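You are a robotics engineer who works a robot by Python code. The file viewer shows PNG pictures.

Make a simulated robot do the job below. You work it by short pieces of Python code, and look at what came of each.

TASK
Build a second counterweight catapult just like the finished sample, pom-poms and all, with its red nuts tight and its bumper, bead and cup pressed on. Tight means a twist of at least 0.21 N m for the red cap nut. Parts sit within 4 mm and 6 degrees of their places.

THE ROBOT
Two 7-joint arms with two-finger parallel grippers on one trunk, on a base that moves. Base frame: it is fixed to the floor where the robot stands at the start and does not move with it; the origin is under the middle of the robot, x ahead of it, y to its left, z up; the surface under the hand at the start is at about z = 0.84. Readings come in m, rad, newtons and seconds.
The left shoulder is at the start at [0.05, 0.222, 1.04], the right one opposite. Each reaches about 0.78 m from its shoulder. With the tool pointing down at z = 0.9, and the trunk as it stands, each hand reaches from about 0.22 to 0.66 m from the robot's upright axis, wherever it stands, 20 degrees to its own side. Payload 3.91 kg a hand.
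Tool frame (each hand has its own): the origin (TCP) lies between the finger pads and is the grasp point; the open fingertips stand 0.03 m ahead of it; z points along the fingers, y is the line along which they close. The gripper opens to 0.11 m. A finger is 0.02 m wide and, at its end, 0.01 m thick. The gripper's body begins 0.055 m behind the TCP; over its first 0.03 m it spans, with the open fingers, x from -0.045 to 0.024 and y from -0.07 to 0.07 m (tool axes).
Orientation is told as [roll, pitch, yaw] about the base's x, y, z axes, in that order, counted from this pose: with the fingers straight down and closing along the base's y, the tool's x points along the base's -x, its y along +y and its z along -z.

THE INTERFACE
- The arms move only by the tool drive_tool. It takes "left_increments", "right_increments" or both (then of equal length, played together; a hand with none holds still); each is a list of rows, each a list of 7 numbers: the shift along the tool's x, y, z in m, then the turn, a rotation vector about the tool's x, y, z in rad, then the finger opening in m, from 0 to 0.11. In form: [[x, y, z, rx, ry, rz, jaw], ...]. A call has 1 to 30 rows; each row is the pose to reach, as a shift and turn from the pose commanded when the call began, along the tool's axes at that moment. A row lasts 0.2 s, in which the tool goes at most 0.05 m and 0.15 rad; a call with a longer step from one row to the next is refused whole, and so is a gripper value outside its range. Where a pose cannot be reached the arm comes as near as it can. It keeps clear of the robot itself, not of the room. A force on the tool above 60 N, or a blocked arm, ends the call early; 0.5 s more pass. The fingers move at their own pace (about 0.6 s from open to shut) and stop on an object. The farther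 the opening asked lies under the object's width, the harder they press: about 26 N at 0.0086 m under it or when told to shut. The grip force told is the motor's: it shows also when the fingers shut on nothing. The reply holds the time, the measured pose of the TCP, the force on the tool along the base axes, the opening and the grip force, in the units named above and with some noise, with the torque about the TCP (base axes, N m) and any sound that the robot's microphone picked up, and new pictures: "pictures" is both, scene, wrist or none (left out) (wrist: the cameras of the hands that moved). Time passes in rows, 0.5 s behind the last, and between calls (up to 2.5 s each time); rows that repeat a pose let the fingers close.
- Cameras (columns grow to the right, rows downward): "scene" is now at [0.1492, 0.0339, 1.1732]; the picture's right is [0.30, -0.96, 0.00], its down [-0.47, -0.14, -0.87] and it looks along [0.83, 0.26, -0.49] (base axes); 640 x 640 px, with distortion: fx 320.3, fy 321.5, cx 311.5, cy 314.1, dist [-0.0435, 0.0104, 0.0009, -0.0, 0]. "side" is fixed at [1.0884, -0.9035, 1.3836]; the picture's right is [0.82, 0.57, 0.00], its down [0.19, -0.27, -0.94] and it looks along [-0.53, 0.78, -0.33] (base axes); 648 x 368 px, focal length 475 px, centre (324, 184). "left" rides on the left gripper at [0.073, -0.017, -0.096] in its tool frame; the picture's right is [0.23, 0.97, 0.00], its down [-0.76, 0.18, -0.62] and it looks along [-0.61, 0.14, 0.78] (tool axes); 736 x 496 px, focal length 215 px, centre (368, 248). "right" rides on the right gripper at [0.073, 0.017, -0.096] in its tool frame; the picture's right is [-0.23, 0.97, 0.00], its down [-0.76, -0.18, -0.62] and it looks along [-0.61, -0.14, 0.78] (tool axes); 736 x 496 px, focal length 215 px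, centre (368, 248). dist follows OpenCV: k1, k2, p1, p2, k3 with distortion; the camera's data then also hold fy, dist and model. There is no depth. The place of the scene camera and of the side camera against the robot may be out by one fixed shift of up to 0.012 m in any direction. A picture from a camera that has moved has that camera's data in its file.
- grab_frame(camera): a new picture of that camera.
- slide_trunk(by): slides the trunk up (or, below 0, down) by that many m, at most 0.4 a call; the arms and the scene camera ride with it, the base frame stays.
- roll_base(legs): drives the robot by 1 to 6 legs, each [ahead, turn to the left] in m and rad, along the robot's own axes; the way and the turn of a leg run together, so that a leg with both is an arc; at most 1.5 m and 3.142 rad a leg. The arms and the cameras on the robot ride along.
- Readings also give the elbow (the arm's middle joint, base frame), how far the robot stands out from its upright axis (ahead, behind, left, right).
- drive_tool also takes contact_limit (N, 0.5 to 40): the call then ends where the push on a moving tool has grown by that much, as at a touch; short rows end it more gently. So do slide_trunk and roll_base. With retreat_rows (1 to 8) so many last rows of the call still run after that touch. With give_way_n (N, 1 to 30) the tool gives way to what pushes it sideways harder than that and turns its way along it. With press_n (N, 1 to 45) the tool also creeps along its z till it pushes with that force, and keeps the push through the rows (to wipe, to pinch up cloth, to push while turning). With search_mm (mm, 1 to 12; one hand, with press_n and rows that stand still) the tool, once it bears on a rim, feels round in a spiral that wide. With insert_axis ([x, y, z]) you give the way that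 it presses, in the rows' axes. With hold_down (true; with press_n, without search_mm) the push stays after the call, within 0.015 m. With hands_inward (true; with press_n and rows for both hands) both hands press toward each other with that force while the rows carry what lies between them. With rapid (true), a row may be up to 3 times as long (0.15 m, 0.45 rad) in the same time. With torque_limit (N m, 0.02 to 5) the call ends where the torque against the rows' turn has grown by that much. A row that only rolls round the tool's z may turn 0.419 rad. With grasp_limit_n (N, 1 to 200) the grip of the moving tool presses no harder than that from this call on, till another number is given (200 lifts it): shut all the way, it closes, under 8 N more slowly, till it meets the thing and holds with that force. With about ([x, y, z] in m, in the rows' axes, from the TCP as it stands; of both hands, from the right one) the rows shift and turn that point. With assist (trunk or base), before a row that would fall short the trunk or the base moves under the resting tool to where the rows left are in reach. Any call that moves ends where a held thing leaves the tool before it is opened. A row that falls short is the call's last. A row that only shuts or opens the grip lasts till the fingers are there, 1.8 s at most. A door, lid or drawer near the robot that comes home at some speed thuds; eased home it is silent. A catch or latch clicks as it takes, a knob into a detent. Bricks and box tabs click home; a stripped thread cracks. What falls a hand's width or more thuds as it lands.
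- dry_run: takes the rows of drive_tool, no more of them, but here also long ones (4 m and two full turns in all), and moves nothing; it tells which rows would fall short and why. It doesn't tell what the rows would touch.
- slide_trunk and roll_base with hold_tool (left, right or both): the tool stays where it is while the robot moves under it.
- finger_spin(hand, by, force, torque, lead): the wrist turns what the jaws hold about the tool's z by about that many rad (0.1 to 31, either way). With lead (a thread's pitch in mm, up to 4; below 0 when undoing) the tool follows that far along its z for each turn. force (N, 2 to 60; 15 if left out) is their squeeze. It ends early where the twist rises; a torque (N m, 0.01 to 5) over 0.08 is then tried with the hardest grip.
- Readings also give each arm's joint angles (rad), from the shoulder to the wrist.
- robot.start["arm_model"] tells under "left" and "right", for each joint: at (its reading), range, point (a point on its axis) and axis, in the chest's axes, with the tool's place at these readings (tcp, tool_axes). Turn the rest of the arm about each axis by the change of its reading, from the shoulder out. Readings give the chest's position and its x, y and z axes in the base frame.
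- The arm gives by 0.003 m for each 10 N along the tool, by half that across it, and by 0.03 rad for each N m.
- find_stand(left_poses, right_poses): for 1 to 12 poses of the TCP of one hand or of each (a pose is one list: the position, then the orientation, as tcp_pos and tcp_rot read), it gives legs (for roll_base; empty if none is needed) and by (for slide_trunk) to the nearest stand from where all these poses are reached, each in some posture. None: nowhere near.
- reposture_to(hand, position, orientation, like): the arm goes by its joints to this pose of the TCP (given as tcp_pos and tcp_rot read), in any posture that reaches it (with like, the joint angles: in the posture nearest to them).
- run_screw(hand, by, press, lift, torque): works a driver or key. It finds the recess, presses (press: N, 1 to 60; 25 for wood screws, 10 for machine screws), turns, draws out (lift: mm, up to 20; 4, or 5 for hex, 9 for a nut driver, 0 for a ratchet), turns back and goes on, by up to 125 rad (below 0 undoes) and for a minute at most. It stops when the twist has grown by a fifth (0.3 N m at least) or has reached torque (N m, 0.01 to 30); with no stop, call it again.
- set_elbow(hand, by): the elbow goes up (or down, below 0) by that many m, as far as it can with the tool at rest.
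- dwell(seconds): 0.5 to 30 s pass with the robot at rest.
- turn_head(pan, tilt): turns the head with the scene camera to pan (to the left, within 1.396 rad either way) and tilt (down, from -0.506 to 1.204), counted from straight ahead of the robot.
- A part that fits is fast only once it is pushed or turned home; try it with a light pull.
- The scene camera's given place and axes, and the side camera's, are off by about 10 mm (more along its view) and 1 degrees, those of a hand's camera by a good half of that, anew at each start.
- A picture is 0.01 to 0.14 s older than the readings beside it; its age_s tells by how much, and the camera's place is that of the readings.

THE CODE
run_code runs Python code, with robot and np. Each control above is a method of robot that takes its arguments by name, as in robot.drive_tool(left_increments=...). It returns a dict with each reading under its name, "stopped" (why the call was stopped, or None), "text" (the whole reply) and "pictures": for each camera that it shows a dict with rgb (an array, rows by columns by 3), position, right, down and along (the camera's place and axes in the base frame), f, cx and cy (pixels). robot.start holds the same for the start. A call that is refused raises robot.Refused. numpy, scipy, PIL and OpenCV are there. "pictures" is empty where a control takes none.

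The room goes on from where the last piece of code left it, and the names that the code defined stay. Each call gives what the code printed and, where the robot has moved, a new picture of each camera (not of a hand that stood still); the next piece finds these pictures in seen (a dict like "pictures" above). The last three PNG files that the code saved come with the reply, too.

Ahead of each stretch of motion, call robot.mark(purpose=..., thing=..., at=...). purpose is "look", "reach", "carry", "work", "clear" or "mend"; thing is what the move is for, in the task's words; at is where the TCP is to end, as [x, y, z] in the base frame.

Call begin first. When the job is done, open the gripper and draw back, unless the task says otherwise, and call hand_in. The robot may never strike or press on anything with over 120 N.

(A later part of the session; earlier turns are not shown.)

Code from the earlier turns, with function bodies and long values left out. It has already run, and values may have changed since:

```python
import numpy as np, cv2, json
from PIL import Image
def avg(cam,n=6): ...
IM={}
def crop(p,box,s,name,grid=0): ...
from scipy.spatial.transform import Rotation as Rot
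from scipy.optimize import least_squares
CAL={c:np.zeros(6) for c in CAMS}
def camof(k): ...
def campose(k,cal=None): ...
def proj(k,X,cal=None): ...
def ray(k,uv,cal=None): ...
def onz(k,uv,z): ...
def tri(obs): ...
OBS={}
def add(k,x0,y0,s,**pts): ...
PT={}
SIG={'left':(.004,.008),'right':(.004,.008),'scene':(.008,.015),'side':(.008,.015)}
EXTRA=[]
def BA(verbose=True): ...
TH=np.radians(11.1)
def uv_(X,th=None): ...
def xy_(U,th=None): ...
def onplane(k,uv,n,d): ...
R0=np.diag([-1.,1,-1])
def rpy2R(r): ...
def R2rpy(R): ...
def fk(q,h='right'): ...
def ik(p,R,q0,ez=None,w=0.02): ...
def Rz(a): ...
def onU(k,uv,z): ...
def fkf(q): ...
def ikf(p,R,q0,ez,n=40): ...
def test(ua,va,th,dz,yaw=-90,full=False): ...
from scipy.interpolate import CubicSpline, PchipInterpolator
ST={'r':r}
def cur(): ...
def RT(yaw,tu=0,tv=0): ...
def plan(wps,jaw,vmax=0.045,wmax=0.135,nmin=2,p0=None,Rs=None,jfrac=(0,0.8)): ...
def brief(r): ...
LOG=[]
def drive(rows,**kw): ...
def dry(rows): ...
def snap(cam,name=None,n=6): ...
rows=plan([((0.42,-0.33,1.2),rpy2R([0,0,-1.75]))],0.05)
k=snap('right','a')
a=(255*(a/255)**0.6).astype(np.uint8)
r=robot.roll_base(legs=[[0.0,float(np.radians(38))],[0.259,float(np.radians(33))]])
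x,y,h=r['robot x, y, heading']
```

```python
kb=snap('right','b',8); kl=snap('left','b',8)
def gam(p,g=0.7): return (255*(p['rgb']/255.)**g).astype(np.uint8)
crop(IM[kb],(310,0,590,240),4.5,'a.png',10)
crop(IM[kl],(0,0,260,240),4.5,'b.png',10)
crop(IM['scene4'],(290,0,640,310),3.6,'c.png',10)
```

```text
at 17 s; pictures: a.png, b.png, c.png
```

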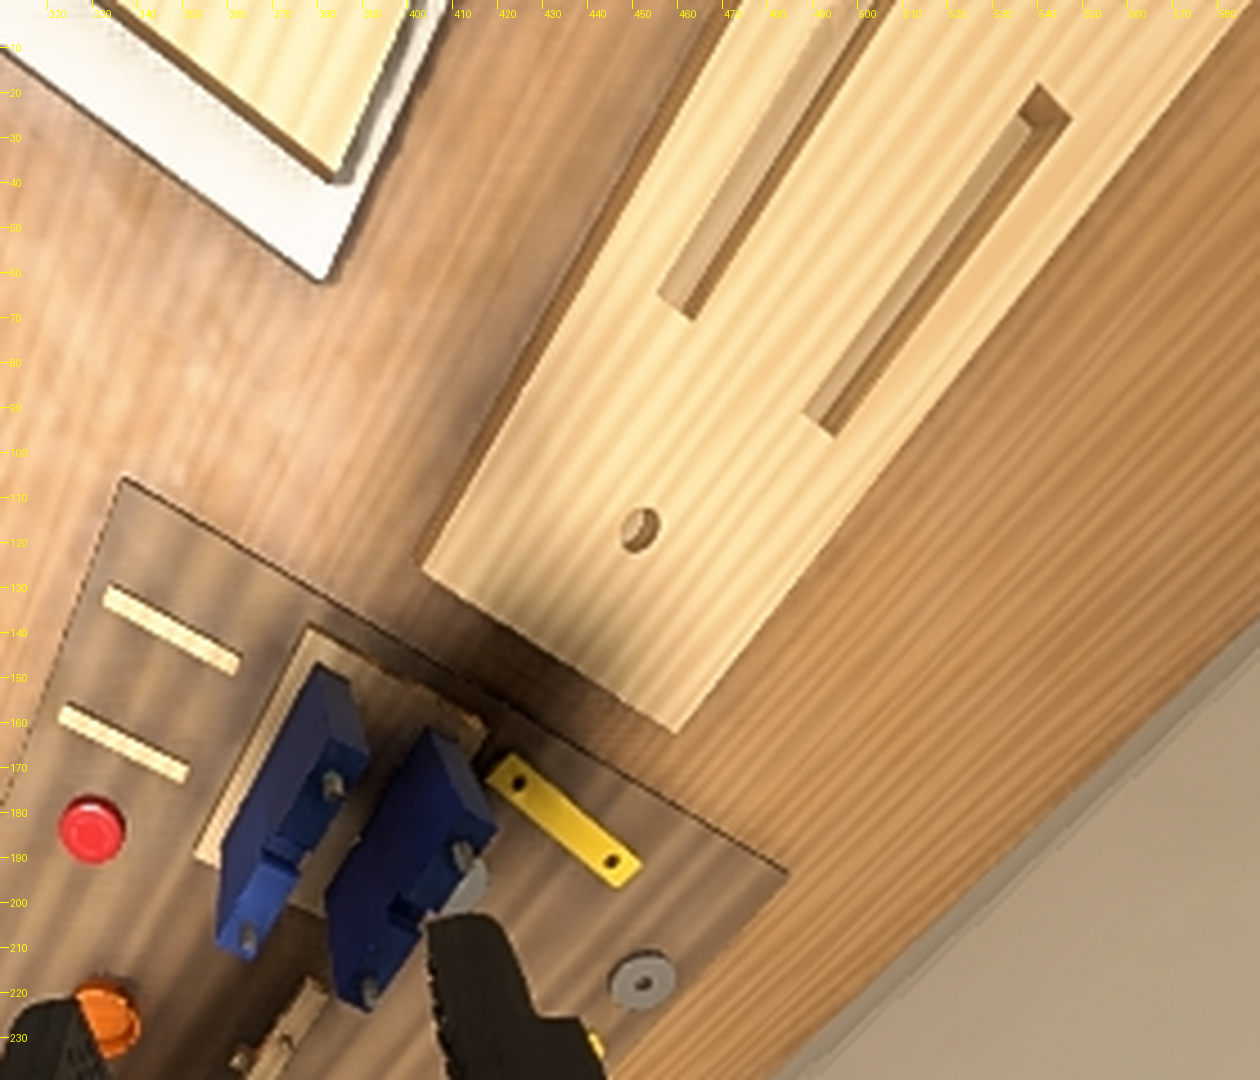

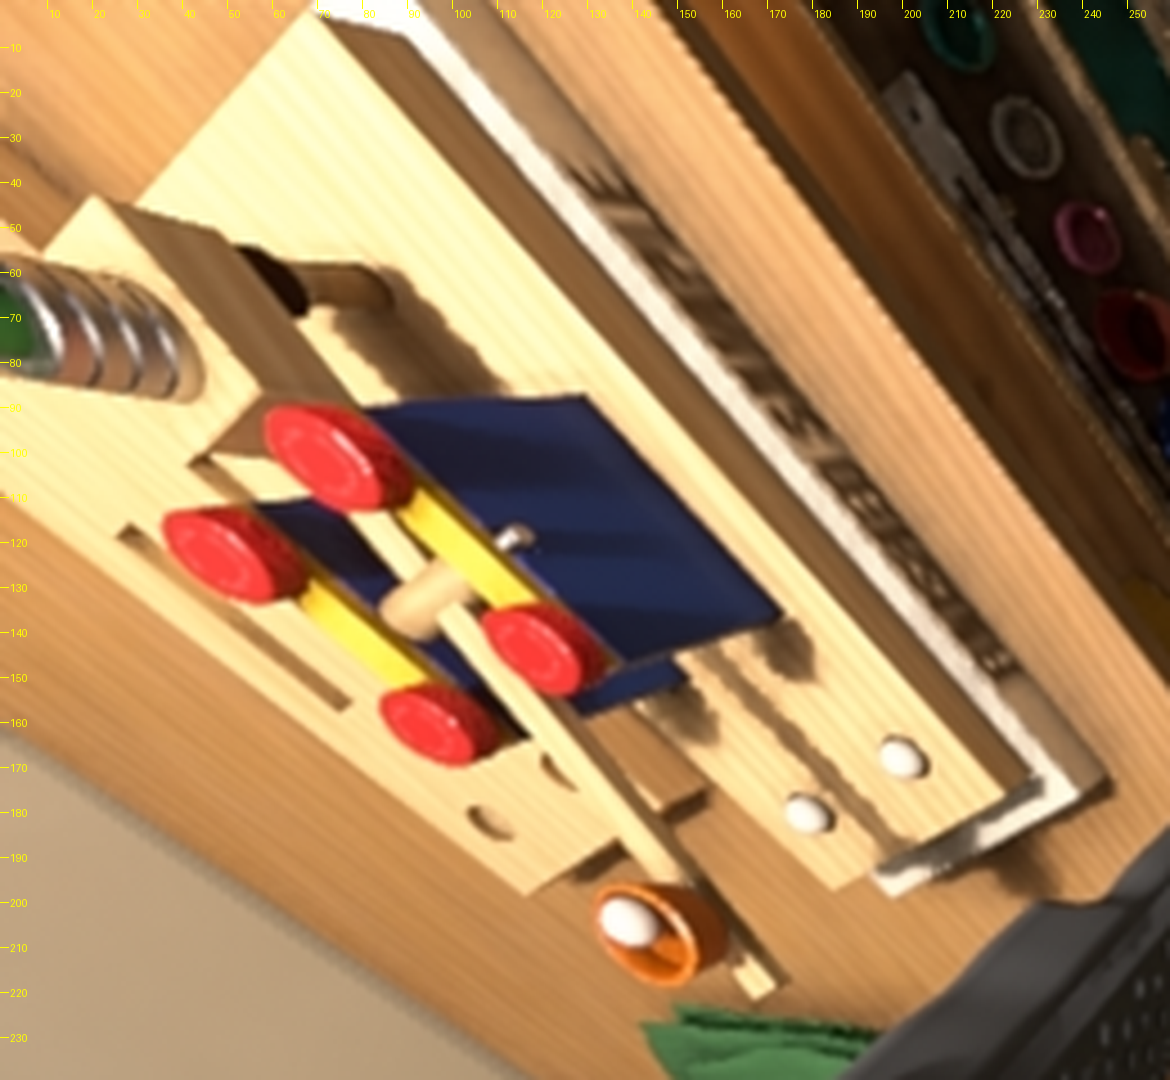

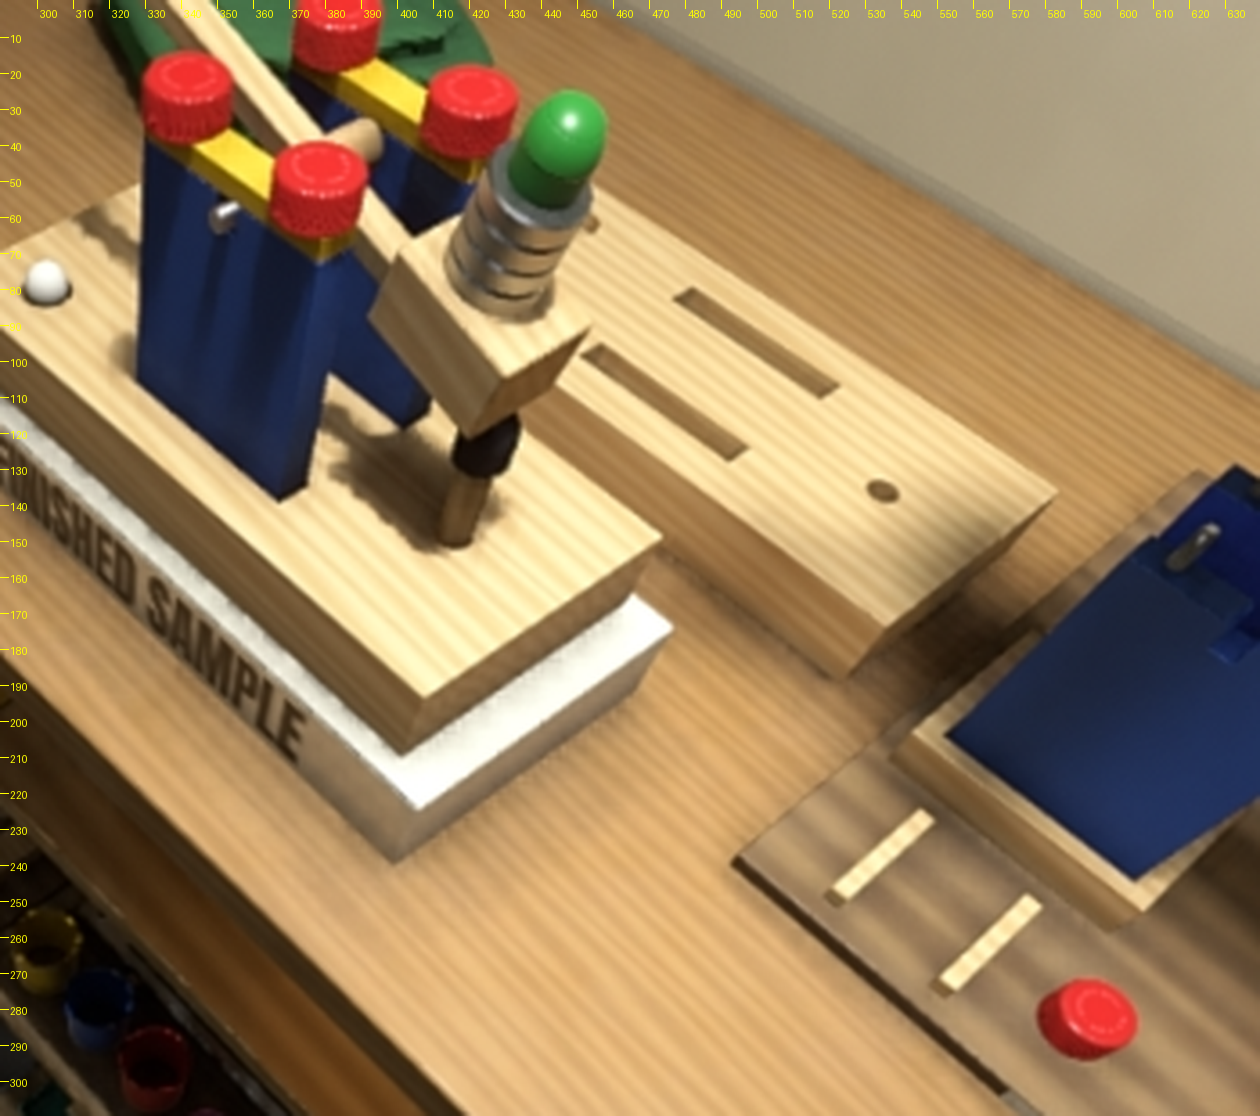

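```python
add(kb,310,0,4.5,hole=(641,530),bNR=(422,569),bFR=(677,733),tNL=(122,479),tFL=(788,873),nut1=(91,831),w3=(643,983),sBn=(519,783),sBf=(612,861),slNa=(657,297),slNb=(693,321),slFa=(802,413),slFb=(835,437),slFc=(1072,120),slFd=(1038,84),sbFR=(334,181),spFR=(321,283),hNL=(309,628),hNR=(194,854))
add('scene4',290,0,3.6,hole=(883,491),bNR=(884,629),bFR=(1058,491),tNL=(733,858),nut1=(1096,1008),slNa=(730,462),slNb=(749,448),slNc=(600,343),slNd=(581,356),slFa=(822,400),slFb=(840,385),slFc=(692,287),slFd=(673,298),sbFR=(662,537),spFR=(674,628),hNL=(912,736),hNR=(1143,911),sn1=(321,166),sn2=(188,75),sn3=(473,90),sbNR=(425,697),skNR=(503,375),skFR=(592,325),skNL=(399,252),sp1=(46,281))
add(kl,0,0,4.5,sn1=(320,458),sn2=(533,654),sn3=(217,556),sn4=(430,727),dF=(491,823),bFL=(526,894),sp1=(902,756),sp2=(807,813),sp3=(628,921),skNR=(94,196),skNL=(260,397),sbNL=(1006,792),sbFL=(834,889),send1=(757,1001),send2=(775,987))
add('left0',390,100,4,sp1=(773,231),sp3=(1062,490),sbNR=(150,112),sbFR=(93,420),sbNL=(903,159),skNR=(283,307),skNL=(452,330))
add('scene1',130,180,4,sp1=(376,379),sp3=(388,106),sbNR=(711,554),sbFR=(876,452),sbNL=(297,392),skNR=(697,327),skFR=(760,303),skNL=(614,275),spFR=(914,522))
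add('scene0',0,220,9,skNR=(768,563),skFR=(932,464),skNL=(472,480))
add('scene1',300,240,6,slNa=(372,292),slNb=(393,283),slNc=(206,227),slNd=(187,236),slFa=(455,237),slFb=(472,229),slFc=(294,180),slFd=(276,189),hNL=(677,478),hNR=(1017,586))
EARLY={'scene0','scene1','scene2','scene3','left0','left3','right0','right3','right_a'}
CAL['odo']=np.zeros(6)
CAMS=['left','right','scene','side']
def campose(k,cal=None):
    cal=cal or CAL
    p=IM[k]; e=cal[camof(k)]
    if '_R' not in p:
        R=np.array([p['right'],p['down'],p['along']],float).T
        U,_,Vt=np.linalg.svd(R); p['_R']=U@Vt
    R=p['_R']
    C,R=np.array(p['position'])+R@e[:3], R@cv2.Rodrigues(e[3:6].copy())[0]
    if k in EARLY:
        o=cal['odo']; Q=cv2.Rodrigues(o[3:6].copy())[0]; C=Q@C+o[:3]; R=Q@R
    return C,R
SIG['odo']=(np.array([.01,.01,.001]),np.array([.002,.002,.02]))
WT={}
def BA(verbose=True,only=None):
    G=CAMS+['odo']; n0=6*len(G)
    names=[n for n in OBS if len({tuple(np.round(IM[k]['position'],2)) for k in OBS[n]})>=2]
    x0=np.concatenate([CAL[c] for c in G]+[PT[n] if n in PT else tri(list(OBS[n].items())) for n in names])
    byk={}
    for i,n in enumerate(names):
        for k,uv in OBS[n].items(): byk.setdefault(k,[]).append((i,uv))
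    byk={k:(np.array([i for i,_ in l]),np.array([u for _,u in l])) for k,l in byk.items()}
    def res(x):
        cal={c:x[6*i:6*i+6] for i,c in enumerate(G)}; X=x[n0:].reshape(-1,3)
        r=[]
        for k,(ii,uu) in byk.items():
            r.append(((proj(k,X[ii],cal)-uu)/WT.get(k,.5)).ravel())
        for c in G: r.append(cal[c][:3]/SIG[c][0]); r.append(cal[c][3:]/SIG[c][1])
        pts=dict(zip(names,X))
        for f in EXTRA: r.append(np.atleast_1d(f(pts,cal)))
        return np.concatenate(r)
    s=least_squares(res,x0,loss='soft_l1',f_scale=2,x_scale=.01,max_nfev=30)
    for i,c in enumerate(G): CAL[c]=s.x[6*i:6*i+6].copy()
    for i,n in enumerate(names): PT[n]=s.x[n0+3*i:n0+3+3*i].copy()
    for c in G: print(c,np.round(CAL[c][:3]*1e3,1),np.round(np.degrees(CAL[c][3:]),2))
    for n in names:
        e={k:round(float(np.linalg.norm(proj(k,PT[n])-uv)),1) for k,uv in OBS[n].items()}
        if verbose and (only is None or n in only or max(e.values())>1.2): print(n,np.round(uv_(PT[n]),4),len(e),{k:v for k,v in e.items() if v>0.7})
BA()
```

```text
left [ 3.6 -6.9 -8.9] [-1.06  0.24 -0.37]
right [ -3.1 -11.   -6. ] [-0.78  0.19  0.17]
scene [  7.1  -3.8 -15.7] [-0.04 -0.8   0.35]
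side [  3.2   7.9 -19.7] [ 0.62 -0.4  -0.59]
odo [-6.8  2.6  0.8] [ 0.15  0.32 -0.14]
u1fl [0.6963 0.2287 0.9557] 4 {'left0': 1.0}
u1fr [0.6978 0.1384 0.9553] 4 {'right0': 0.9}
tNL [0.5979 0.2477 0.8436] 6 {'right0': 1.1, 'scene4': 1.2}
nut1 [0.6405 0.1128 0.8561] 7 {'scene0': 0.8, 'scene4': 1.1}
hole [0.7785 0.3287 0.8732] 6 {}
bNR [0.7132 0.2787 0.8721] 7 {}
sAl [0.9289 0.1188 0.8551] 3 {}
sAr [0.8973 0.0624 0.8542] 3 {}
w3 [0.9307 0.1704 0.8545] 4 {}
cpeg [0.7759 0.0583 0.875 ] 2 {}
p1 [ 0.631  -0.1153  0.8547] 4 {}
p2 [ 0.6313 -0.1578  0.8544] 4 {}
p3 [ 0.6316 -0.2003  0.8542] 4 {}
w1 [ 0.6766 -0.166   0.8507] 4 {'left0': 0.8}
tNR [ 0.6034 -0.2262  0.8394] 4 {}
tFR [ 0.9634 -0.2241  0.8431] 2 {}
w2 [ 0.8781 -0.0523  0.853 ] 3 {}
kNR [ 0.7573 -0.1904  0.8842] 2 {}
kFR [ 0.7995 -0.1891  0.8844] 2 {}
pin [ 0.7758 -0.1578  0.9258] 2 {}
post [ 0.9179 -0.1788  0.9067] 2 {}
nut2 [ 0.93   -0.0157  0.8567] 2 {}
tFL [0.9591 0.2513 0.8455] 3 {'right_b': 0.8}
bFR [0.8449 0.2789 0.8724] 5 {}
bFL [0.8422 0.5799 0.8774] 3 {}
bNL [0.7125 0.5801 0.8769] 2 {}
dN [0.7424 0.5449 0.8771] 3 {}
dF [0.8125 0.5445 0.8765] 4 {}
sn1 [0.5263 0.4701 1.0271] 5 {}
sn2 [0.5272 0.5348 1.0273] 4 {}
sn3 [0.5949 0.47   1.0264] 4 {}
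sn4 [0.5946 0.5339 1.0267] 5 {}
slNa [0.736  0.383  0.8747] 3 {}
slNb [0.7517 0.384  0.8734] 3 {}
slFa [0.8032 0.3832 0.8751] 3 {}
slFb [0.8197 0.3841 0.8741] 3 {}
slFc [0.8192 0.474  0.8752] 3 {}
slFd [0.8024 0.4733 0.8767] 3 {}
sbFR [0.6268 0.3527 0.9135] 4 {'left0': 1.0}
spFR [0.6358 0.3331 0.8762] 3 {}
hNL [0.6864 0.2379 0.8623] 3 {}
hNR [0.6873 0.1278 0.8624] 3 {}
slNc [0.7499 0.4737 0.8756] 2 {}
slNd [0.732  0.4711 0.8782] 2 {}
sbNR [0.4947 0.3535 0.9149] 3 {}
skNR [0.5392 0.3922 0.9963] 5 {'left_b': 1.1, 'scene1': 1.2}
skFR [0.5786 0.3897 0.9974] 3 {}
skNL [0.5406 0.4451 1.0094] 5 {'scene4': 1.2, 'left_b': 1.6, 'left0': 1.1}
sp1 [0.5258 0.6169 0.9232] 4 {}
sp3 [0.56   0.6181 1.0661] 3 {}
sbNL [0.4978 0.6531 0.919 ] 3 {}
at 17 s; pictures: none, as the robot has not moved
```

```python
from PIL import ImageDraw
def tcp_of(k):
    p=IM[k]
    if 'tcp' in p: return p['tcp']
IM['right0']['tcp']=(np.array(robot.start['right_tcp_pos']),rpy2R(robot.start['right_tcp_rot']))
for k in ['right0','right_a','right_b']:
    p,R=IM[k]['tcp']; C=IM[k]['position']; print(k,R.T@(C-p),(R.T@IM[k]['_R']).T.ravel() if '_R' in IM[k] else '')
def overlay(k,box,s,name,lines=(),pts=(),g=1.0,grid=10):
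    a=IM[k]['rgb'] if g==1 else gam(IM[k],g)
    im=crop(a,box,s,None,grid); d=ImageDraw.Draw(im)
    T=lambda X:(proj(k,np.array(X))+.5-np.array(box[:2]))*s
    for L in lines:
        col=(0,255,255)
        if isinstance(L,tuple): L,col=L
        d.line([tuple(x) for x in T(L)],fill=col,width=1)
    for X in pts:
        x,y=T(X); d.line([(x-5,y),(x+5,y)],fill=(255,0,255)); d.line([(x,y-5),(x,y+5)],fill=(255,0,255))
    if name: im.save(name)
    return im
def fingers(k,w):
    p,R=IM[k]['tcp']; L=[]
    for s in (-1,1):
        y=s*w/2
        L.append([p+R@np.array(v) for v in [(.01,y,-.03),(.01,y,.03),(-.01,y,.03),(-.01,y,-.03)]])
        L.append([p+R@np.array(v) for v in [(.01,y,.03),(.01,y+s*.01,.03),(.01,y+s*.01,0.01)]])
    return L
overlay('right_a',(250,190,490,340),5.5,'a.png',fingers('right_a',.05),g=.6)
overlay('right3',(180,180,600,350),3.4,'b.png',[],g=.5)
overlay('right0',(180,180,600,350),3.4,'c.png',fingers('right0',.11),g=.5)
```

```text
right0 [ 0.0722  0.0152 -0.0969] [-0.2266  0.974   0.0017 -0.7623 -0.1763 -0.6228 -0.6063 -0.1424  0.7824]
right_a [ 0.071   0.0176 -0.0972] 
right_b [ 0.0717  0.0168 -0.0964] [-0.2245  0.9745  0.001  -0.7617 -0.1748 -0.6239 -0.6078 -0.1408  0.7815]
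at 17 s; pictures: a.png, b.png, c.png
```

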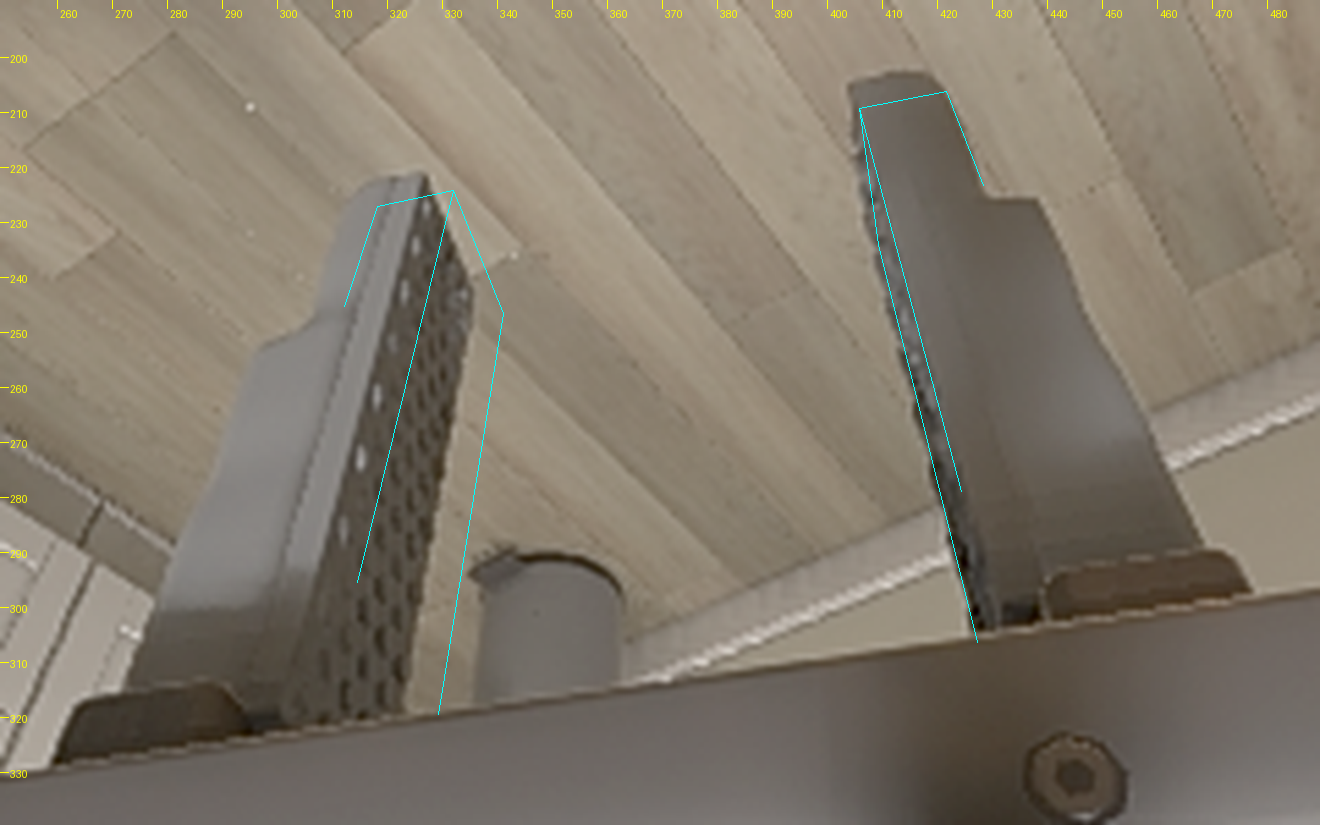

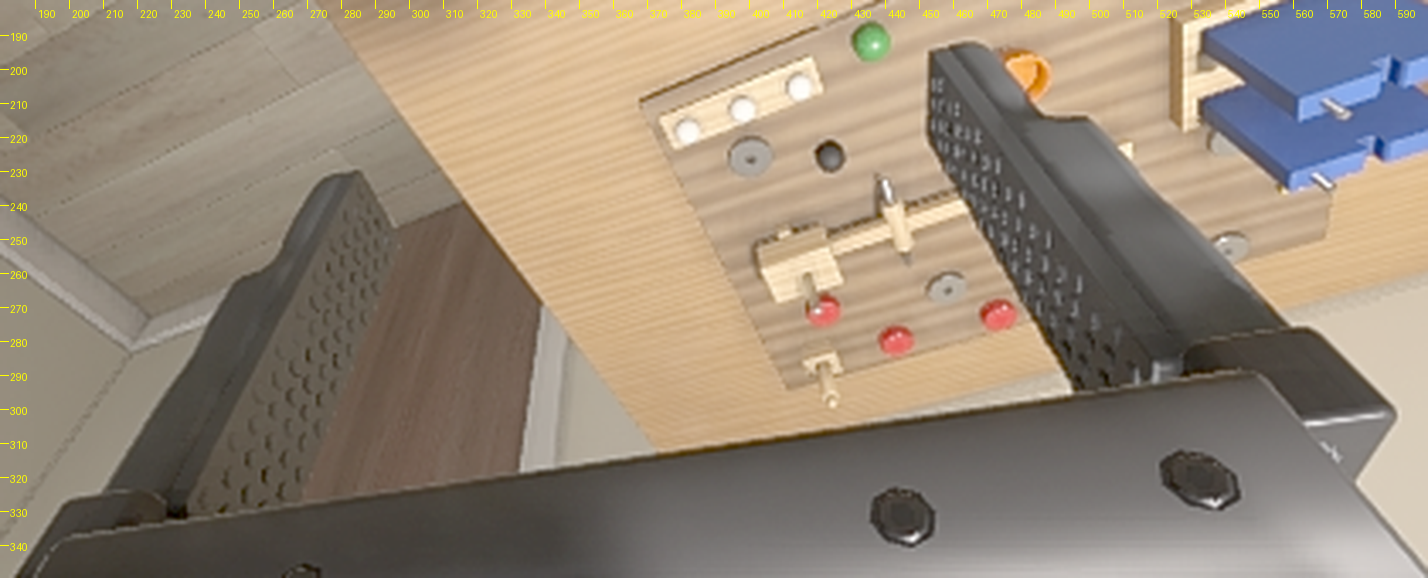

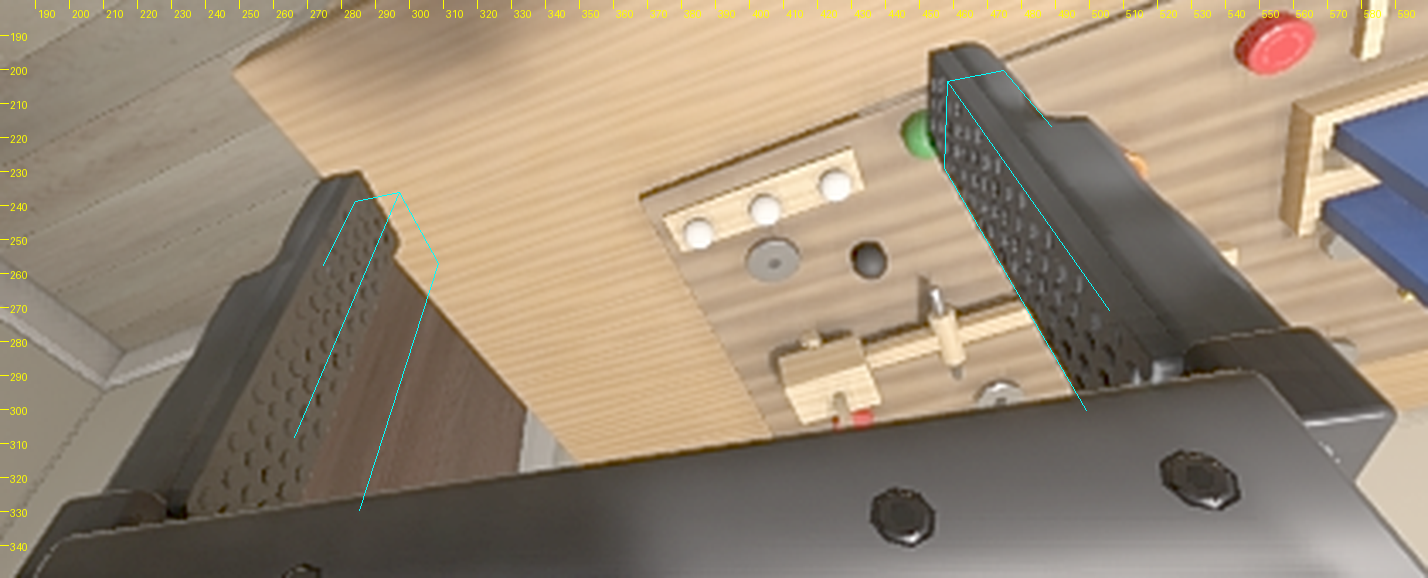

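```python
print('far edge',onU('side0',(565,160),.832),onU('side0',(594,360),.832))
MP=np.array([0.073,0.017,-0.096])
_al=np.array([-0.6065,-0.1417,0.7823]); _al/=np.linalg.norm(_al); _ri=np.array([-0.1417,0.6065,0]); _ri/=np.linalg.norm(_ri)
MR=np.array([_ri,np.cross(_al,_ri),_al]).T; print(MR.T)
def tool_from_cam(p):
    R=np.array([p['right'],p['down'],p['along']],float).T; U,_,Vt=np.linalg.svd(R); R=U@Vt@MR.T
    return np.array(p['position'])-R@MP,R
def projtool(X,cal=None):
    e=(cal or CAL)['right']; C=MP+MR@e[:3]; R=MR@cv2.Rodrigues(e[3:6].copy())[0]; q=(np.asarray(X,float)-C)@R
    return np.stack([215*q[...,0]/q[...,2]+368,215*q[...,1]/q[...,2]+248],-1)
FX=np.array([(.01,-.025,.03),(-.01,-.025,.03),(.01,.025,.03),(.01,-.055,.03),(-.01,-.055,.03),(.01,.055,.03),(-.01,.055,.03)])
FU=np.array([(327.1,221.3),(335.7,243.5),(403.7,204.8),(285.4,230.1),(296.9,250.1),(453,194.8),(452.4,220.7)])
EXTRA=[lambda pts,cal:((projtool(FX,cal)-FU)/.7).ravel()]
def flat(names,s=.0004):
    def f(pts,cal):
        z=np.array([pts[n][2] for n in names if n in pts]); return (z-z.mean())/s
    return f
EXTRA+=[flat(['tNL','tNR','tFL','tFR']),flat(['hole','bNR','bFR','bFL','bNL','dN','dF','slNa','slNb','slNc','slNd','slFa','slFb','slFc','slFd']),flat(['w1','w2','w3','w4']),flat(['nut1','nut2','nut3','nut4'])]
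BA(only=['hole','post','tNR','w1','nut1','pin'])
print(projtool(FX)-FU)
P_=lambda u,v,z: xy_((u,v,z))
robot.mark(purpose='reach',thing='stop post',at=list(P_(0.916,-0.179,0.91)))
rows=plan([(P_(0.79,0.03,1.07),RT(-125))],0.05); dry(rows)
drive(rows); kc=snap('right','c',8)
crop(IM[kc],(100,0,636,340),2.6,'a.png',20)
```

```text
far edge [1.0598 1.1079 0.832 ] [ 1.0611 -0.298   0.832 ]
[[-0.2275  0.9738  0.    ]
 [-0.7618 -0.178  -0.6229]
 [-0.6065 -0.1417  0.7823]]
left [ 5.9 -4.9 -2.3] [-0.83  0.22 -0.24]
right [ 0.2 -4.3  1.7] [ 0.27 -0.01  0.03]
scene [  7.   -1.3 -11.7] [-0.24 -0.77  0.35]
side [ -1.    7.9 -28.8] [ 0.37 -0.21 -0.1 ]
odo [-8.5 -4.4  1.3] [-0.05  0.26 -0.18]
tNL [0.5999 0.2463 0.8346] 6 {'right0': 2.1, 'scene4': 1.2}
nut1 [0.6428 0.1102 0.8479] 7 {'scene0': 0.9, 'scene4': 1.1}
hole [0.7829 0.3277 0.8634] 6 {'right0': 1.1}
w1 [ 0.6775 -0.1702  0.8441] 4 {'scene0': 0.9, 'left0': 0.9}
tNR [ 0.6034 -0.2303  0.8342] 4 {'scene0': 1.0, 'left0': 1.0}
pin [ 0.7779 -0.1626  0.9193] 2 {}
post [ 0.921  -0.1842  0.8994] 2 {}
skNR [0.5425 0.3935 0.9872] 5 {'left_b': 1.3, 'scene1': 1.3}
skNL [0.544  0.447  1.0003] 5 {'scene4': 1.3, 'left_b': 1.7, 'left0': 1.1}
[[ 0.0863 -0.7305]
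 [ 1.1015  0.6937]
 [-0.5831 -0.0456]
 [-0.2361 -0.7779]
 [ 0.8397  1.5409]
 [-0.3665 -0.3592]
 [-0.0473  1.4635]]
dry: 13 every row is in reach
t 19.6 stop None U [0.7933 0.0302 1.0693] rpy [   0.11   -0.06 -124.83] F [-0.7  0.4  0.1] T [0.   0.02 0.  ] w 0.05 g 0.1
   q [2.351, 1.59, -2.007, 1.517, -1.607, 1.916, -0.14] elb [ 0.594 -0.156  1.164] chest z 1.1605
   >> right joints allow a turn about the tool's z of: [3.142, -2.793]
   >> stops so far: 1
at 20 s; pictures: scene, right, side, a.png
```

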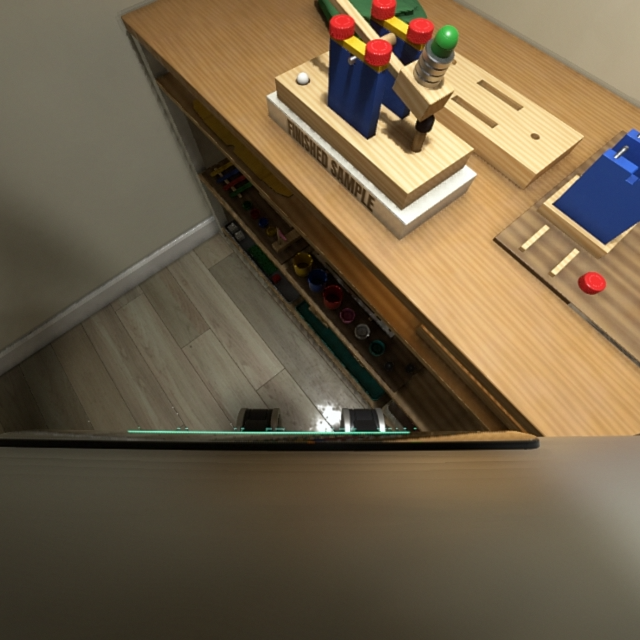

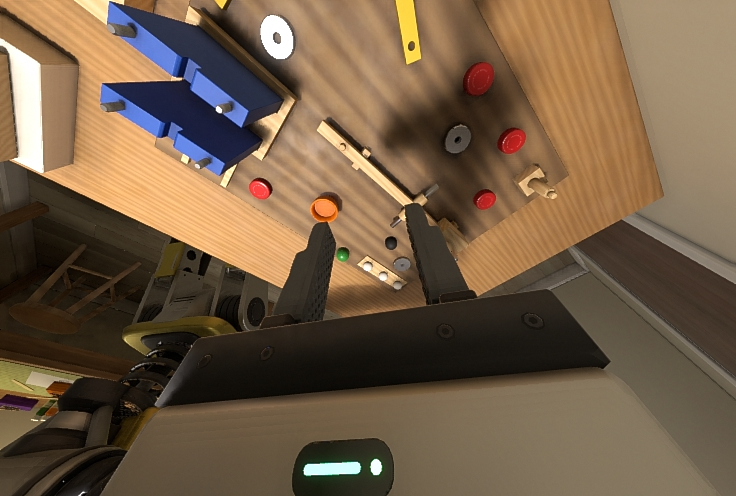

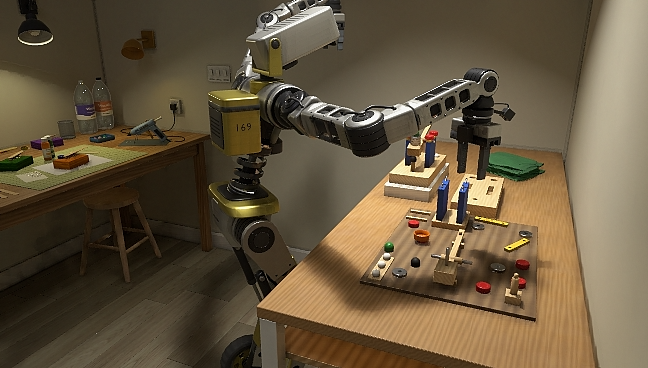

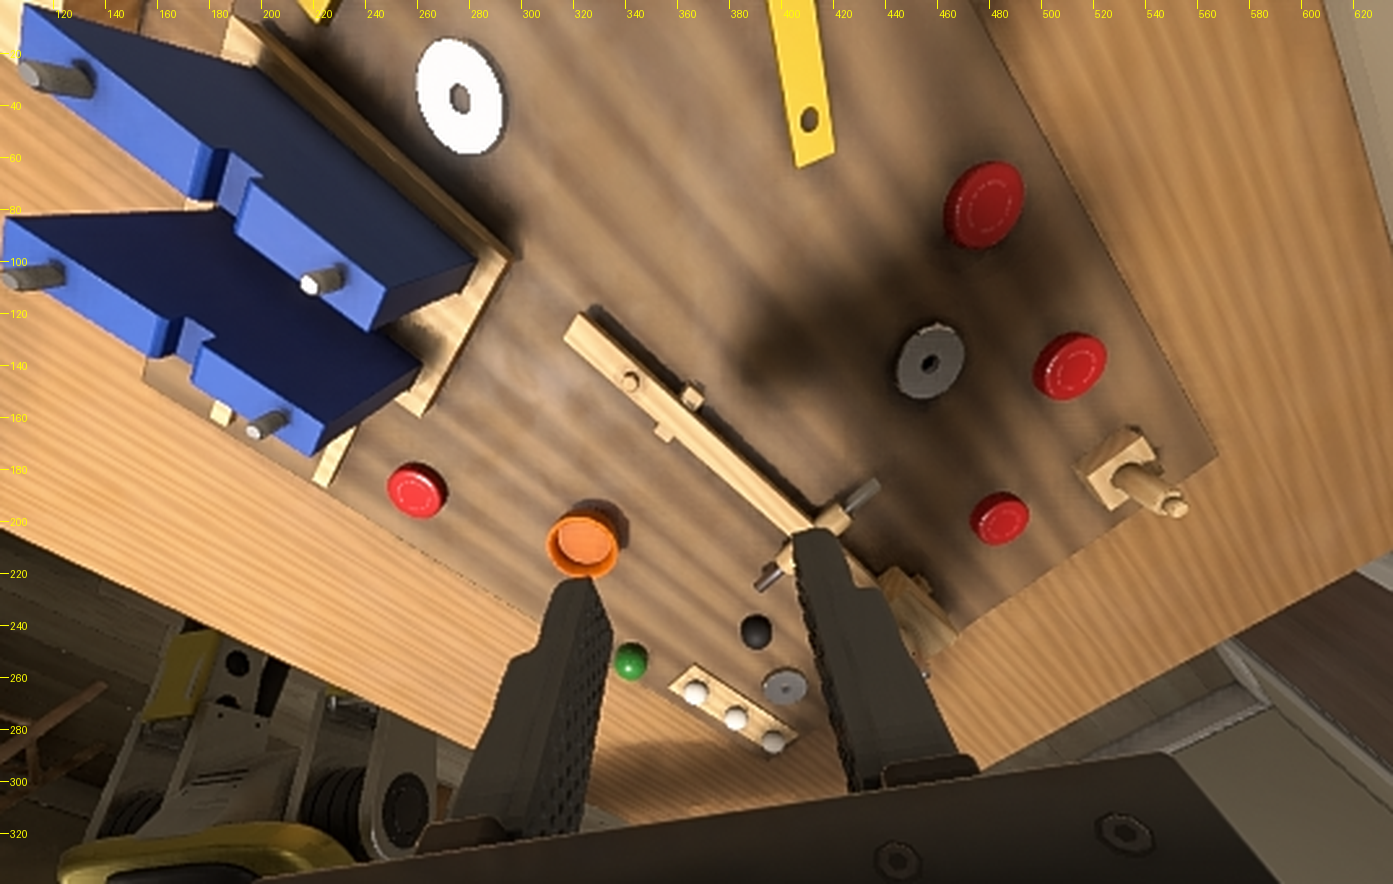

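```python
from scipy.ndimage import map_coordinates, gaussian_filter
def xyv(U):
    U=np.asarray(U,float); return U@Rz(TH).T
def ortho(k,u,v,z,half=0.03,res=1e-4):
    n=int(round(2*half/res)); a=(np.arange(n)-(n-1)/2)*res
    VV,UU=np.meshgrid(v-a,u-a)     # picture: up = +u, left = +v
    uv=proj(k,xyv(np.stack([UU,VV,np.full_like(UU,z)],-1))).astype(np.float32)
    return cv2.remap(IM[k]['rgb'],uv[...,0],uv[...,1],cv2.INTER_CUBIC)
def oshow(items,name,half=0.025,px=400,g=0.8,cols=3):
    "items: (k,u,v,z,[radii]) tiles, ticks each 5 mm"
    T=[]
    for it in items:
        k,u,v,z=it[:4]; res=2*half/px
        a=ortho(k,u,v,z,half,res); a=(255*(a/255.)**g).astype(np.uint8); im=Image.fromarray(a); d=ImageDraw.Draw(im); c=px/2-.5
        d.line([(c-6,c),(c+6,c)],fill=(255,0,255)); d.line([(c,c-6),(c,c+6)],fill=(255,0,255))
        for m in np.arange(-int(half/.005),int(half/.005)+1)*.005/res:
            d.line([(c+m,0),(c+m,6)],fill=(0,255,255)); d.line([(0,c+m),(6,c+m)],fill=(0,255,255))
        for rr in (it[4] if len(it)>4 else []):
            if np.isscalar(rr):
                for t in np.arange(0,6.28,0.13): d.point((c+rr/res*np.cos(t),c+rr/res*np.sin(t)),fill=(0,255,255))
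            else:
                d.line([(c-(q[1]-v)/res,c-(q[0]-u)/res) for q in rr],fill=(0,255,255))
        d.text((10,px-14),f"{k} {u:.4f} {v:.4f} {z:.4f}",fill=(255,255,255)); T.append(np.array(im))
    while len(T)%cols and len(T)>cols: T.append(np.zeros_like(T[0]))
    Image.fromarray(np.vstack([np.hstack(T[i:i+cols]) for i in range(0,len(T),cols)])).save(name)
def circfit(k,u,v,z,r,sr=0.002,fixr=False,arc=None,it=3,sign=0):
    "edge fit of a level circle; gives centre (u,v), radius, rms, count"
    A=IM[k]['rgb'].astype(np.float32); th=np.linspace(0,2*np.pi,72,endpoint=False) if arc is None else np.radians(np.linspace(arc[0],arc[1],60))
    for i in range(it):
        rs=np.linspace(-sr,sr,41)
        X=np.stack([u+np.outer(np.cos(th),r+rs),v+np.outer(np.sin(th),r+rs),np.full((len(th),41),z)],-1)
        uv=proj(k,xyv(X)).astype(np.float32)
        S=np.stack([map_coordinates(A[...,c],[uv[...,1],uv[...,0]],order=3,mode='nearest',prefilter=True) for c in range(3)],-1) if False else cv2.remap(A,uv[...,0],uv[...,1],cv2.INTER_CUBIC)
        D=np.gradient(gaussian_filter(S,(0.7,1.5,0)),axis=1); G=np.linalg.norm(D,axis=2) if sign==0 else np.maximum(sign*D.sum(2),0)
        j=G[:,1:-1].argmax(1)+1; w=G[np.arange(len(th)),j]; ok=(j>1)&(j<39)&(w>0.25*np.median(w))
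        rr=r+rs[j]; x=u+rr*np.cos(th); y=v+rr*np.sin(th); r0=r
        s=least_squares(lambda p:(np.hypot(x-p[0],y-p[1])-(r0 if fixr else p[2]))[ok]*1e3,[u,v,r],loss='cauchy',f_scale=.25)
        u,v=s.x[:2]; r=r0 if fixr else s.x[2]; sr=max(sr*.7,0.0012)
    return np.array([u,v,z]),r,float(np.median(np.abs(s.fun))),int(ok.sum())
def addcirc(k,n,r,sr=0.003,guess=None,**kw):
    U=uv_(PT[n]) if guess is None else guess
    c,rr,e,m=circfit(k,*U,r,sr,**kw); OBS.setdefault(n,{})[k]=proj(k,xyv(c)); print(n,k,c,round(rr*1e3,2),round(e,2),m); return (k,*c,[rr])
add(kc,100,0,2.6,w4=(460,98),w2=(930,363),sAr=(809,119),nut2=(987,205),nut3=(1074,366),nut4=(1003,519),nut1=(413,490),cpeg=(630,383),post=(1178,508),p1=(695,692),p2=(735,718),p3=(772,742),w1=(785,688),tFR=(1218,456),u1fr=(313,455),hNR=(421,417))
add('right3',180,180,3.4,p3=(688,130),p2=(742,110),p1=(799,87),w1=(751,159),w2=(949,288),nut2=(1000,316),nut3=(897,341),tNR=(640,104),w3=(1232,246),post=(832,402))
BA(only=['hole','post','tNR','w1','nut1','pin','w2','w4','nut2','nut3','nut4','cpeg','p1','p2','p3'])
```

```text
left [ 0.2 -3.9 -6.4] [-0.73  0.48 -0.31]
right [-0.4 -4.9  1.1] [0.01 0.28 0.1 ]
scene [ 10.7  -6.7 -14.4] [-0.36 -0.94  0.37]
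side [ 14.2   0.9 -21.8] [ 0.36 -0.64  0.04]
odo [-2.4 -1.  -0.1] [-0.17  0.22 -0.08]
u1fr [0.7009 0.1384 0.9534] 5 {'right0': 1.8, 'right_c': 0.9}
tNL [0.6021 0.2472 0.8409] 6 {'right0': 2.3, 'right_b': 0.9, 'scene4': 1.8}
nut1 [0.6453 0.1132 0.8536] 8 {'scene0': 1.2, 'right_c': 2.0}
hole [0.7826 0.3281 0.8693] 6 {}
w3 [0.934  0.1716 0.8502] 5 {'scene0': 1.0, 'right3': 3.2}
cpeg [0.7794 0.0592 0.8728] 3 {'scene0': 0.9}
p1 [ 0.6349 -0.1125  0.8545] 6 {'scene0': 2.4, 'right3': 0.9}
p2 [ 0.6351 -0.1548  0.8545] 6 {'scene0': 2.4, 'right3': 0.8}
p3 [ 0.6352 -0.1967  0.8545] 6 {'scene0': 2.7, 'right3': 1.1}
w1 [ 0.6804 -0.163   0.8502] 6 {'scene0': 2.3, 'right3': 0.9}
tNR [ 0.6073 -0.2226  0.8405] 5 {'scene0': 2.9, 'right3': 1.0}
w2 [ 0.8831 -0.0507  0.8501] 5 {'scene0': 0.8, 'right3': 2.2}
pin [ 0.7809 -0.1576  0.9252] 2 {}
post [ 0.9229 -0.1767  0.9043] 4 {'scene0': 0.8, 'right3': 2.2}
nut2 [ 0.9354 -0.0139  0.8533] 4 {'right3': 2.3}
nut3 [ 0.9312 -0.1055  0.8533] 3 {'scene0': 0.8, 'right3': 2.6}
w4 [0.8126 0.1733 0.8502] 2 {}
nut4 [ 0.8633 -0.1564  0.8533] 2 {}
sbFR [0.6307 0.3519 0.9101] 4 {'right_b': 1.9, 'left0': 1.5}
skNL [0.5454 0.4458 1.0055] 5 {'scene4': 1.0, 'left_b': 1.4, 'left0': 0.9}
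at 20 s; pictures: none, as the robot has not moved
```

```python
from scipy.sparse import lil_matrix
PE={}
def campose(k,cal=None):
    p=IM[k]; e=(cal or CAL)[camof(k)]
    if '_R' not in p:
        R=np.array([p['right'],p['down'],p['along']],float).T
        U,_,Vt=np.linalg.svd(R); p['_R']=U@Vt
    R=p['_R']
    C,R=np.array(p['position'])+R@e[:3], R@cv2.Rodrigues(e[3:6].copy())[0]
    if k in EARLY:
        o=(cal or CAL)['odo']; Q=cv2.Rodrigues(o[3:6].copy())[0]; C=Q@C+o[:3]; R=Q@R
    d=cal.get(k) if cal else PE.get(k)
    if d is not None: C=C+d[:3]; R=cv2.Rodrigues(d[3:6].copy())[0]@R
    return C,R
def pesig(k):
    if k.startswith('side'): return (1e-4,1e-4)
    if k in EARLY or not k.startswith('right'): return (.002,.005)
    return (.0004,.001)
FLAT=[['tNL','tNR','tFL','tFR'],['hole','bNR','bFR','bFL','bNL','dN','dF','slNa','slNb','slNc','slNd','slFa','slFb','slFc','slFd'],['w1','w2','w3','w4'],['nut1','nut2','nut3','nut4'],['sAl','sAr','sBn','sBf']]
def BA(only=None,thr=1.2,showpe=False):
    names=[n for n in OBS if len({tuple(np.round(IM[k]['position'],2)) for k in OBS[n]})>=2 or (any(n in f for f in FLAT) and n in PT)]
    byk={}
    for i,n in enumerate(names):
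        for k,uv in OBS[n].items(): byk.setdefault(k,[]).append((i,uv))
    byk={k:(np.array([i for i,_ in l]),np.array([u for _,u in l])) for k,l in byk.items()}
    G=CAMS+['odo']+list(byk); n0=6*len(G); gi={g:i for i,g in enumerate(G)}
    x=np.concatenate([CAL[c] if c in CAL else PE.get(c,np.zeros(6)) for c in G]+[PT[n] if n in PT else tri(list(OBS[n].items())) for n in names])
    sg=np.concatenate([np.r_[np.ones(3)*(SIG[c] if c in SIG else pesig(c))[0],np.ones(3)*(SIG[c] if c in SIG else pesig(c))[1]] for c in G])
    for it in range(8):
        cal={c:x[6*i:6*i+6].copy() for i,c in enumerate(G)}; X=x[n0:].reshape(-1,3)
        H=np.zeros((len(x),len(x))); b=np.zeros(len(x))
        H[np.arange(n0),np.arange(n0)]+=1/sg**2; b[:n0]-=x[:n0]/sg**2
        def acc(J,r,w): 
            nonlocal H,b
            nz=np.nonzero(np.abs(J).sum(0))[0]; Jn=J[:,nz]
            H[np.ix_(nz,nz)]+=Jn.T@(Jn*w[:,None]); b[nz]-=Jn.T@(r*w)
        for k,(ii,uu) in byk.items():
            f0=proj(k,X[ii],cal); r=(f0-uu).ravel(); J=np.zeros((len(r),len(x)))
            for g in [camof(k),k]+(['odo'] if k in EARLY else []):
                for j in range(6):
                    cal[g][j]+=1e-6; J[:,6*gi[g]+j]=(proj(k,X[ii],cal)-f0).ravel()/1e-6; cal[g][j]-=1e-6
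            for j in range(3):
                d=(proj(k,X[ii]+np.eye(3)[j]*1e-6,cal)-f0)/1e-6
                for m,i in enumerate(ii): J[2*m:2*m+2,n0+3*i+j]=d[m]
            s=WT.get(k,.3 if k.startswith('right_') else .5)
            acc(J,r,1/s**2/(1+(r/s/2)**2))
        f0=projtool(FX,cal); r=(f0-FU).ravel(); J=np.zeros((len(r),len(x)))
        for j in range(6):
            cal['right'][j]+=1e-6; J[:,6*gi['right']+j]=(projtool(FX,cal)-f0).ravel()/1e-6; cal['right'][j]-=1e-6
        acc(J,r,np.ones(len(r))/1.0**2)
        for f in FLAT:
            ii=[n0+3*names.index(n)+2 for n in f if n in names]
            if len(ii)>1:
                J=np.zeros((len(ii),len(x))); J[:,ii]=np.eye(len(ii))-1/len(ii); acc(J,J@x,np.ones(len(ii))/.0004**2)
        dx=np.linalg.solve(H,b); x=x+dx
        if np.abs(dx).max()<1e-5: break
    cov=np.sqrt(np.diag(np.linalg.inv(H)))
    for i,c in enumerate(G): (CAL if c in CAL else PE)[c]=x[6*i:6*i+6].copy()
    for i,n in enumerate(names): PT[n]=x[n0+3*i:n0+3+3*i].copy()
    for c in G:
        v=x[6*gi[c]:6*gi[c]+6]
        if c=='right' or (showpe and (showpe is True or c.startswith(showpe))): print(c,np.round(v[:3]*1e3,1),np.round(np.degrees(v[3:]),2),'+-',np.round(cov[6*gi[c]:6*gi[c]+3]*1e3,1))
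    for i,n in enumerate(names):
        e={k:round(float(np.linalg.norm(proj(k,PT[n])-uv)),1) for k,uv in OBS[n].items()}
        if only is None or n in only or max(e.values())>thr: print(n,np.round(uv_(PT[n]),4),np.round(cov[n0+3*i:n0+3*i+3]*1e3,1),len(e),{k:v for k,v in e.items() if v>0.7})
BA(only=['hole','post','tNR','w1','nut1','pin','w2','w4','nut2','nut3','nut4','cpeg','p1','p2','p3'],showpe=True)
def RL(yaw,lean=0):
    "tool down at table yaw (deg), fingers leaned by lean deg about the closing axis, toward the camera's side"
    return RT(yaw)@Rot.from_rotvec([0,np.radians(lean),0]).as_matrix()
Rpost=RL(-195,10); print(uv_(Rpost[:,2]),uv_(Rpost[:,0]))
U=uv_(PT['post'])
tip=np.array([U[0],U[1],0.935]); 
rows=plan([(xyv(tip)-0.03*Rpost[:,2],Rpost)],0.035); dry(rows)
```

```text
left [-1.5 -1.4 -0.5] [-0.41 -0.09 -0.2 ] +- [2.2 2.3 2.1]
right [-0.2 -6.2  1.6] [-0.54  0.19  0.35] +- [0.4 0.4 0.7]
scene [12.7 -8.1 -6.2] [-0.35 -0.53  0.24] +- [2.  1.9 1.8]
side [10.9 -5.9 -8. ] [ 0.17 -0.36  0.05] +- [3.7 2.5 4.2]
odo [-0.5  4.9 -0.5] [-0.04  0.02 -0.19] +- [2.5 2.7 0.9]
scene0 [ 0.8  3.8 -0.9] [0.05 0.04 0.13] +- [1.5 1.5 1.4]
left0 [ 0.7 -0.4  0. ] [-0.06 -0.05  0.25] +- [1.7 1.7 1.6]
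right0 [-0.5 -0.2 -1. ] [-0.16  0.01  0.07] +- [1.5 1.5 1.4]
scene1 [ 0.6 -2.3 -0.3] [-0.05  0.08  0.04] +- [1.5 1.5 1.4]
right_c [-0.  -0.2 -0. ] [-0.03  0.01  0.03] +- [0.4 0.4 0.4]
right_b [-0.1  0.3  0. ] [ 0.04  0.01 -0.03] +- [0.4 0.4 0.4]
scene4 [ 2.3 -0.5  1.8] [ 0.01 -0.14 -0.07] +- [1.6 1.6 1.5]
side0 [0. 0. 0.] [0. 0. 0.] +- [0.1 0.1 0.1]
right3 [-1.5 -0.8 -0. ] [-0.03 -0.08 -0.28] +- [1.6 1.6 1.8]
left_b [-0.3 -0.8 -0.1] [ 0.12 -0.04 -0.21] +- [1.8 1.8 1.7]
tNL [0.6042 0.2447 0.8456] [0.9 0.9 1.4] 6 {'right0': 1.2, 'scene4': 1.3}
nut1 [0.6461 0.1125 0.8585] [0.8 0.7 1.3] 8 {'right0': 0.8, 'scene4': 1.1, 'right_c': 1.3}
hole [0.7836 0.325  0.8734] [1.  1.  1.4] 6 {}
w3 [0.933  0.1686 0.8553] [1.3 1.1 1.5] 5 {'right3': 1.5}
cpeg [0.779  0.058  0.8769] [0.7 0.7 1.5] 3 {}
p1 [ 0.6351 -0.1116  0.8593] [0.9 0.9 1.4] 6 {}
p2 [ 0.6351 -0.1533  0.8596] [0.9 1.  1.5] 6 {}
p3 [ 0.6349 -0.1949  0.8599] [1.  1.1 1.5] 6 {}
w1 [ 0.6801 -0.1619  0.8554] [0.9 1.1 1.4] 6 {}
tNR [ 0.6075 -0.2206  0.8457] [1.2 1.2 1.4] 5 {}
w2 [ 0.8809 -0.0508  0.8554] [0.9 0.9 1.4] 5 {}
pin [ 0.7788 -0.1531  0.9285] [1.4 1.4 1.5] 2 {}
post [ 0.9198 -0.1747  0.9089] [1.1 1.4 1.3] 4 {}
nut2 [ 0.9322 -0.0146  0.8584] [1.  0.9 1.4] 4 {}
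nut3 [ 0.9279 -0.1049  0.8583] [1.1 1.2 1.4] 3 {}
w4 [0.8124 0.1691 0.8554] [0.7 0.9 1.5] 2 {}
nut4 [ 0.8611 -0.1551  0.8584] [1.  1.3 1.4] 2 {}
sbFR [0.6332 0.3483 0.913 ] [0.9 0.9 1.4] 4 {'left0': 1.3}
skNR [0.5477 0.3892 0.9932] [1.2 1.2 1.3] 5 {'scene1': 1.3}
skNL [0.5499 0.4422 1.0054] [1.3 1.3 1.3] 5 {'scene4': 1.5, 'left_b': 0.8, 'left0': 1.1}
[ 0.1677 -0.0449 -0.9848] [ 0.9513 -0.2549  0.1736]
dry: 12 every row is in reach
at 20 s; pictures: scene, side
```

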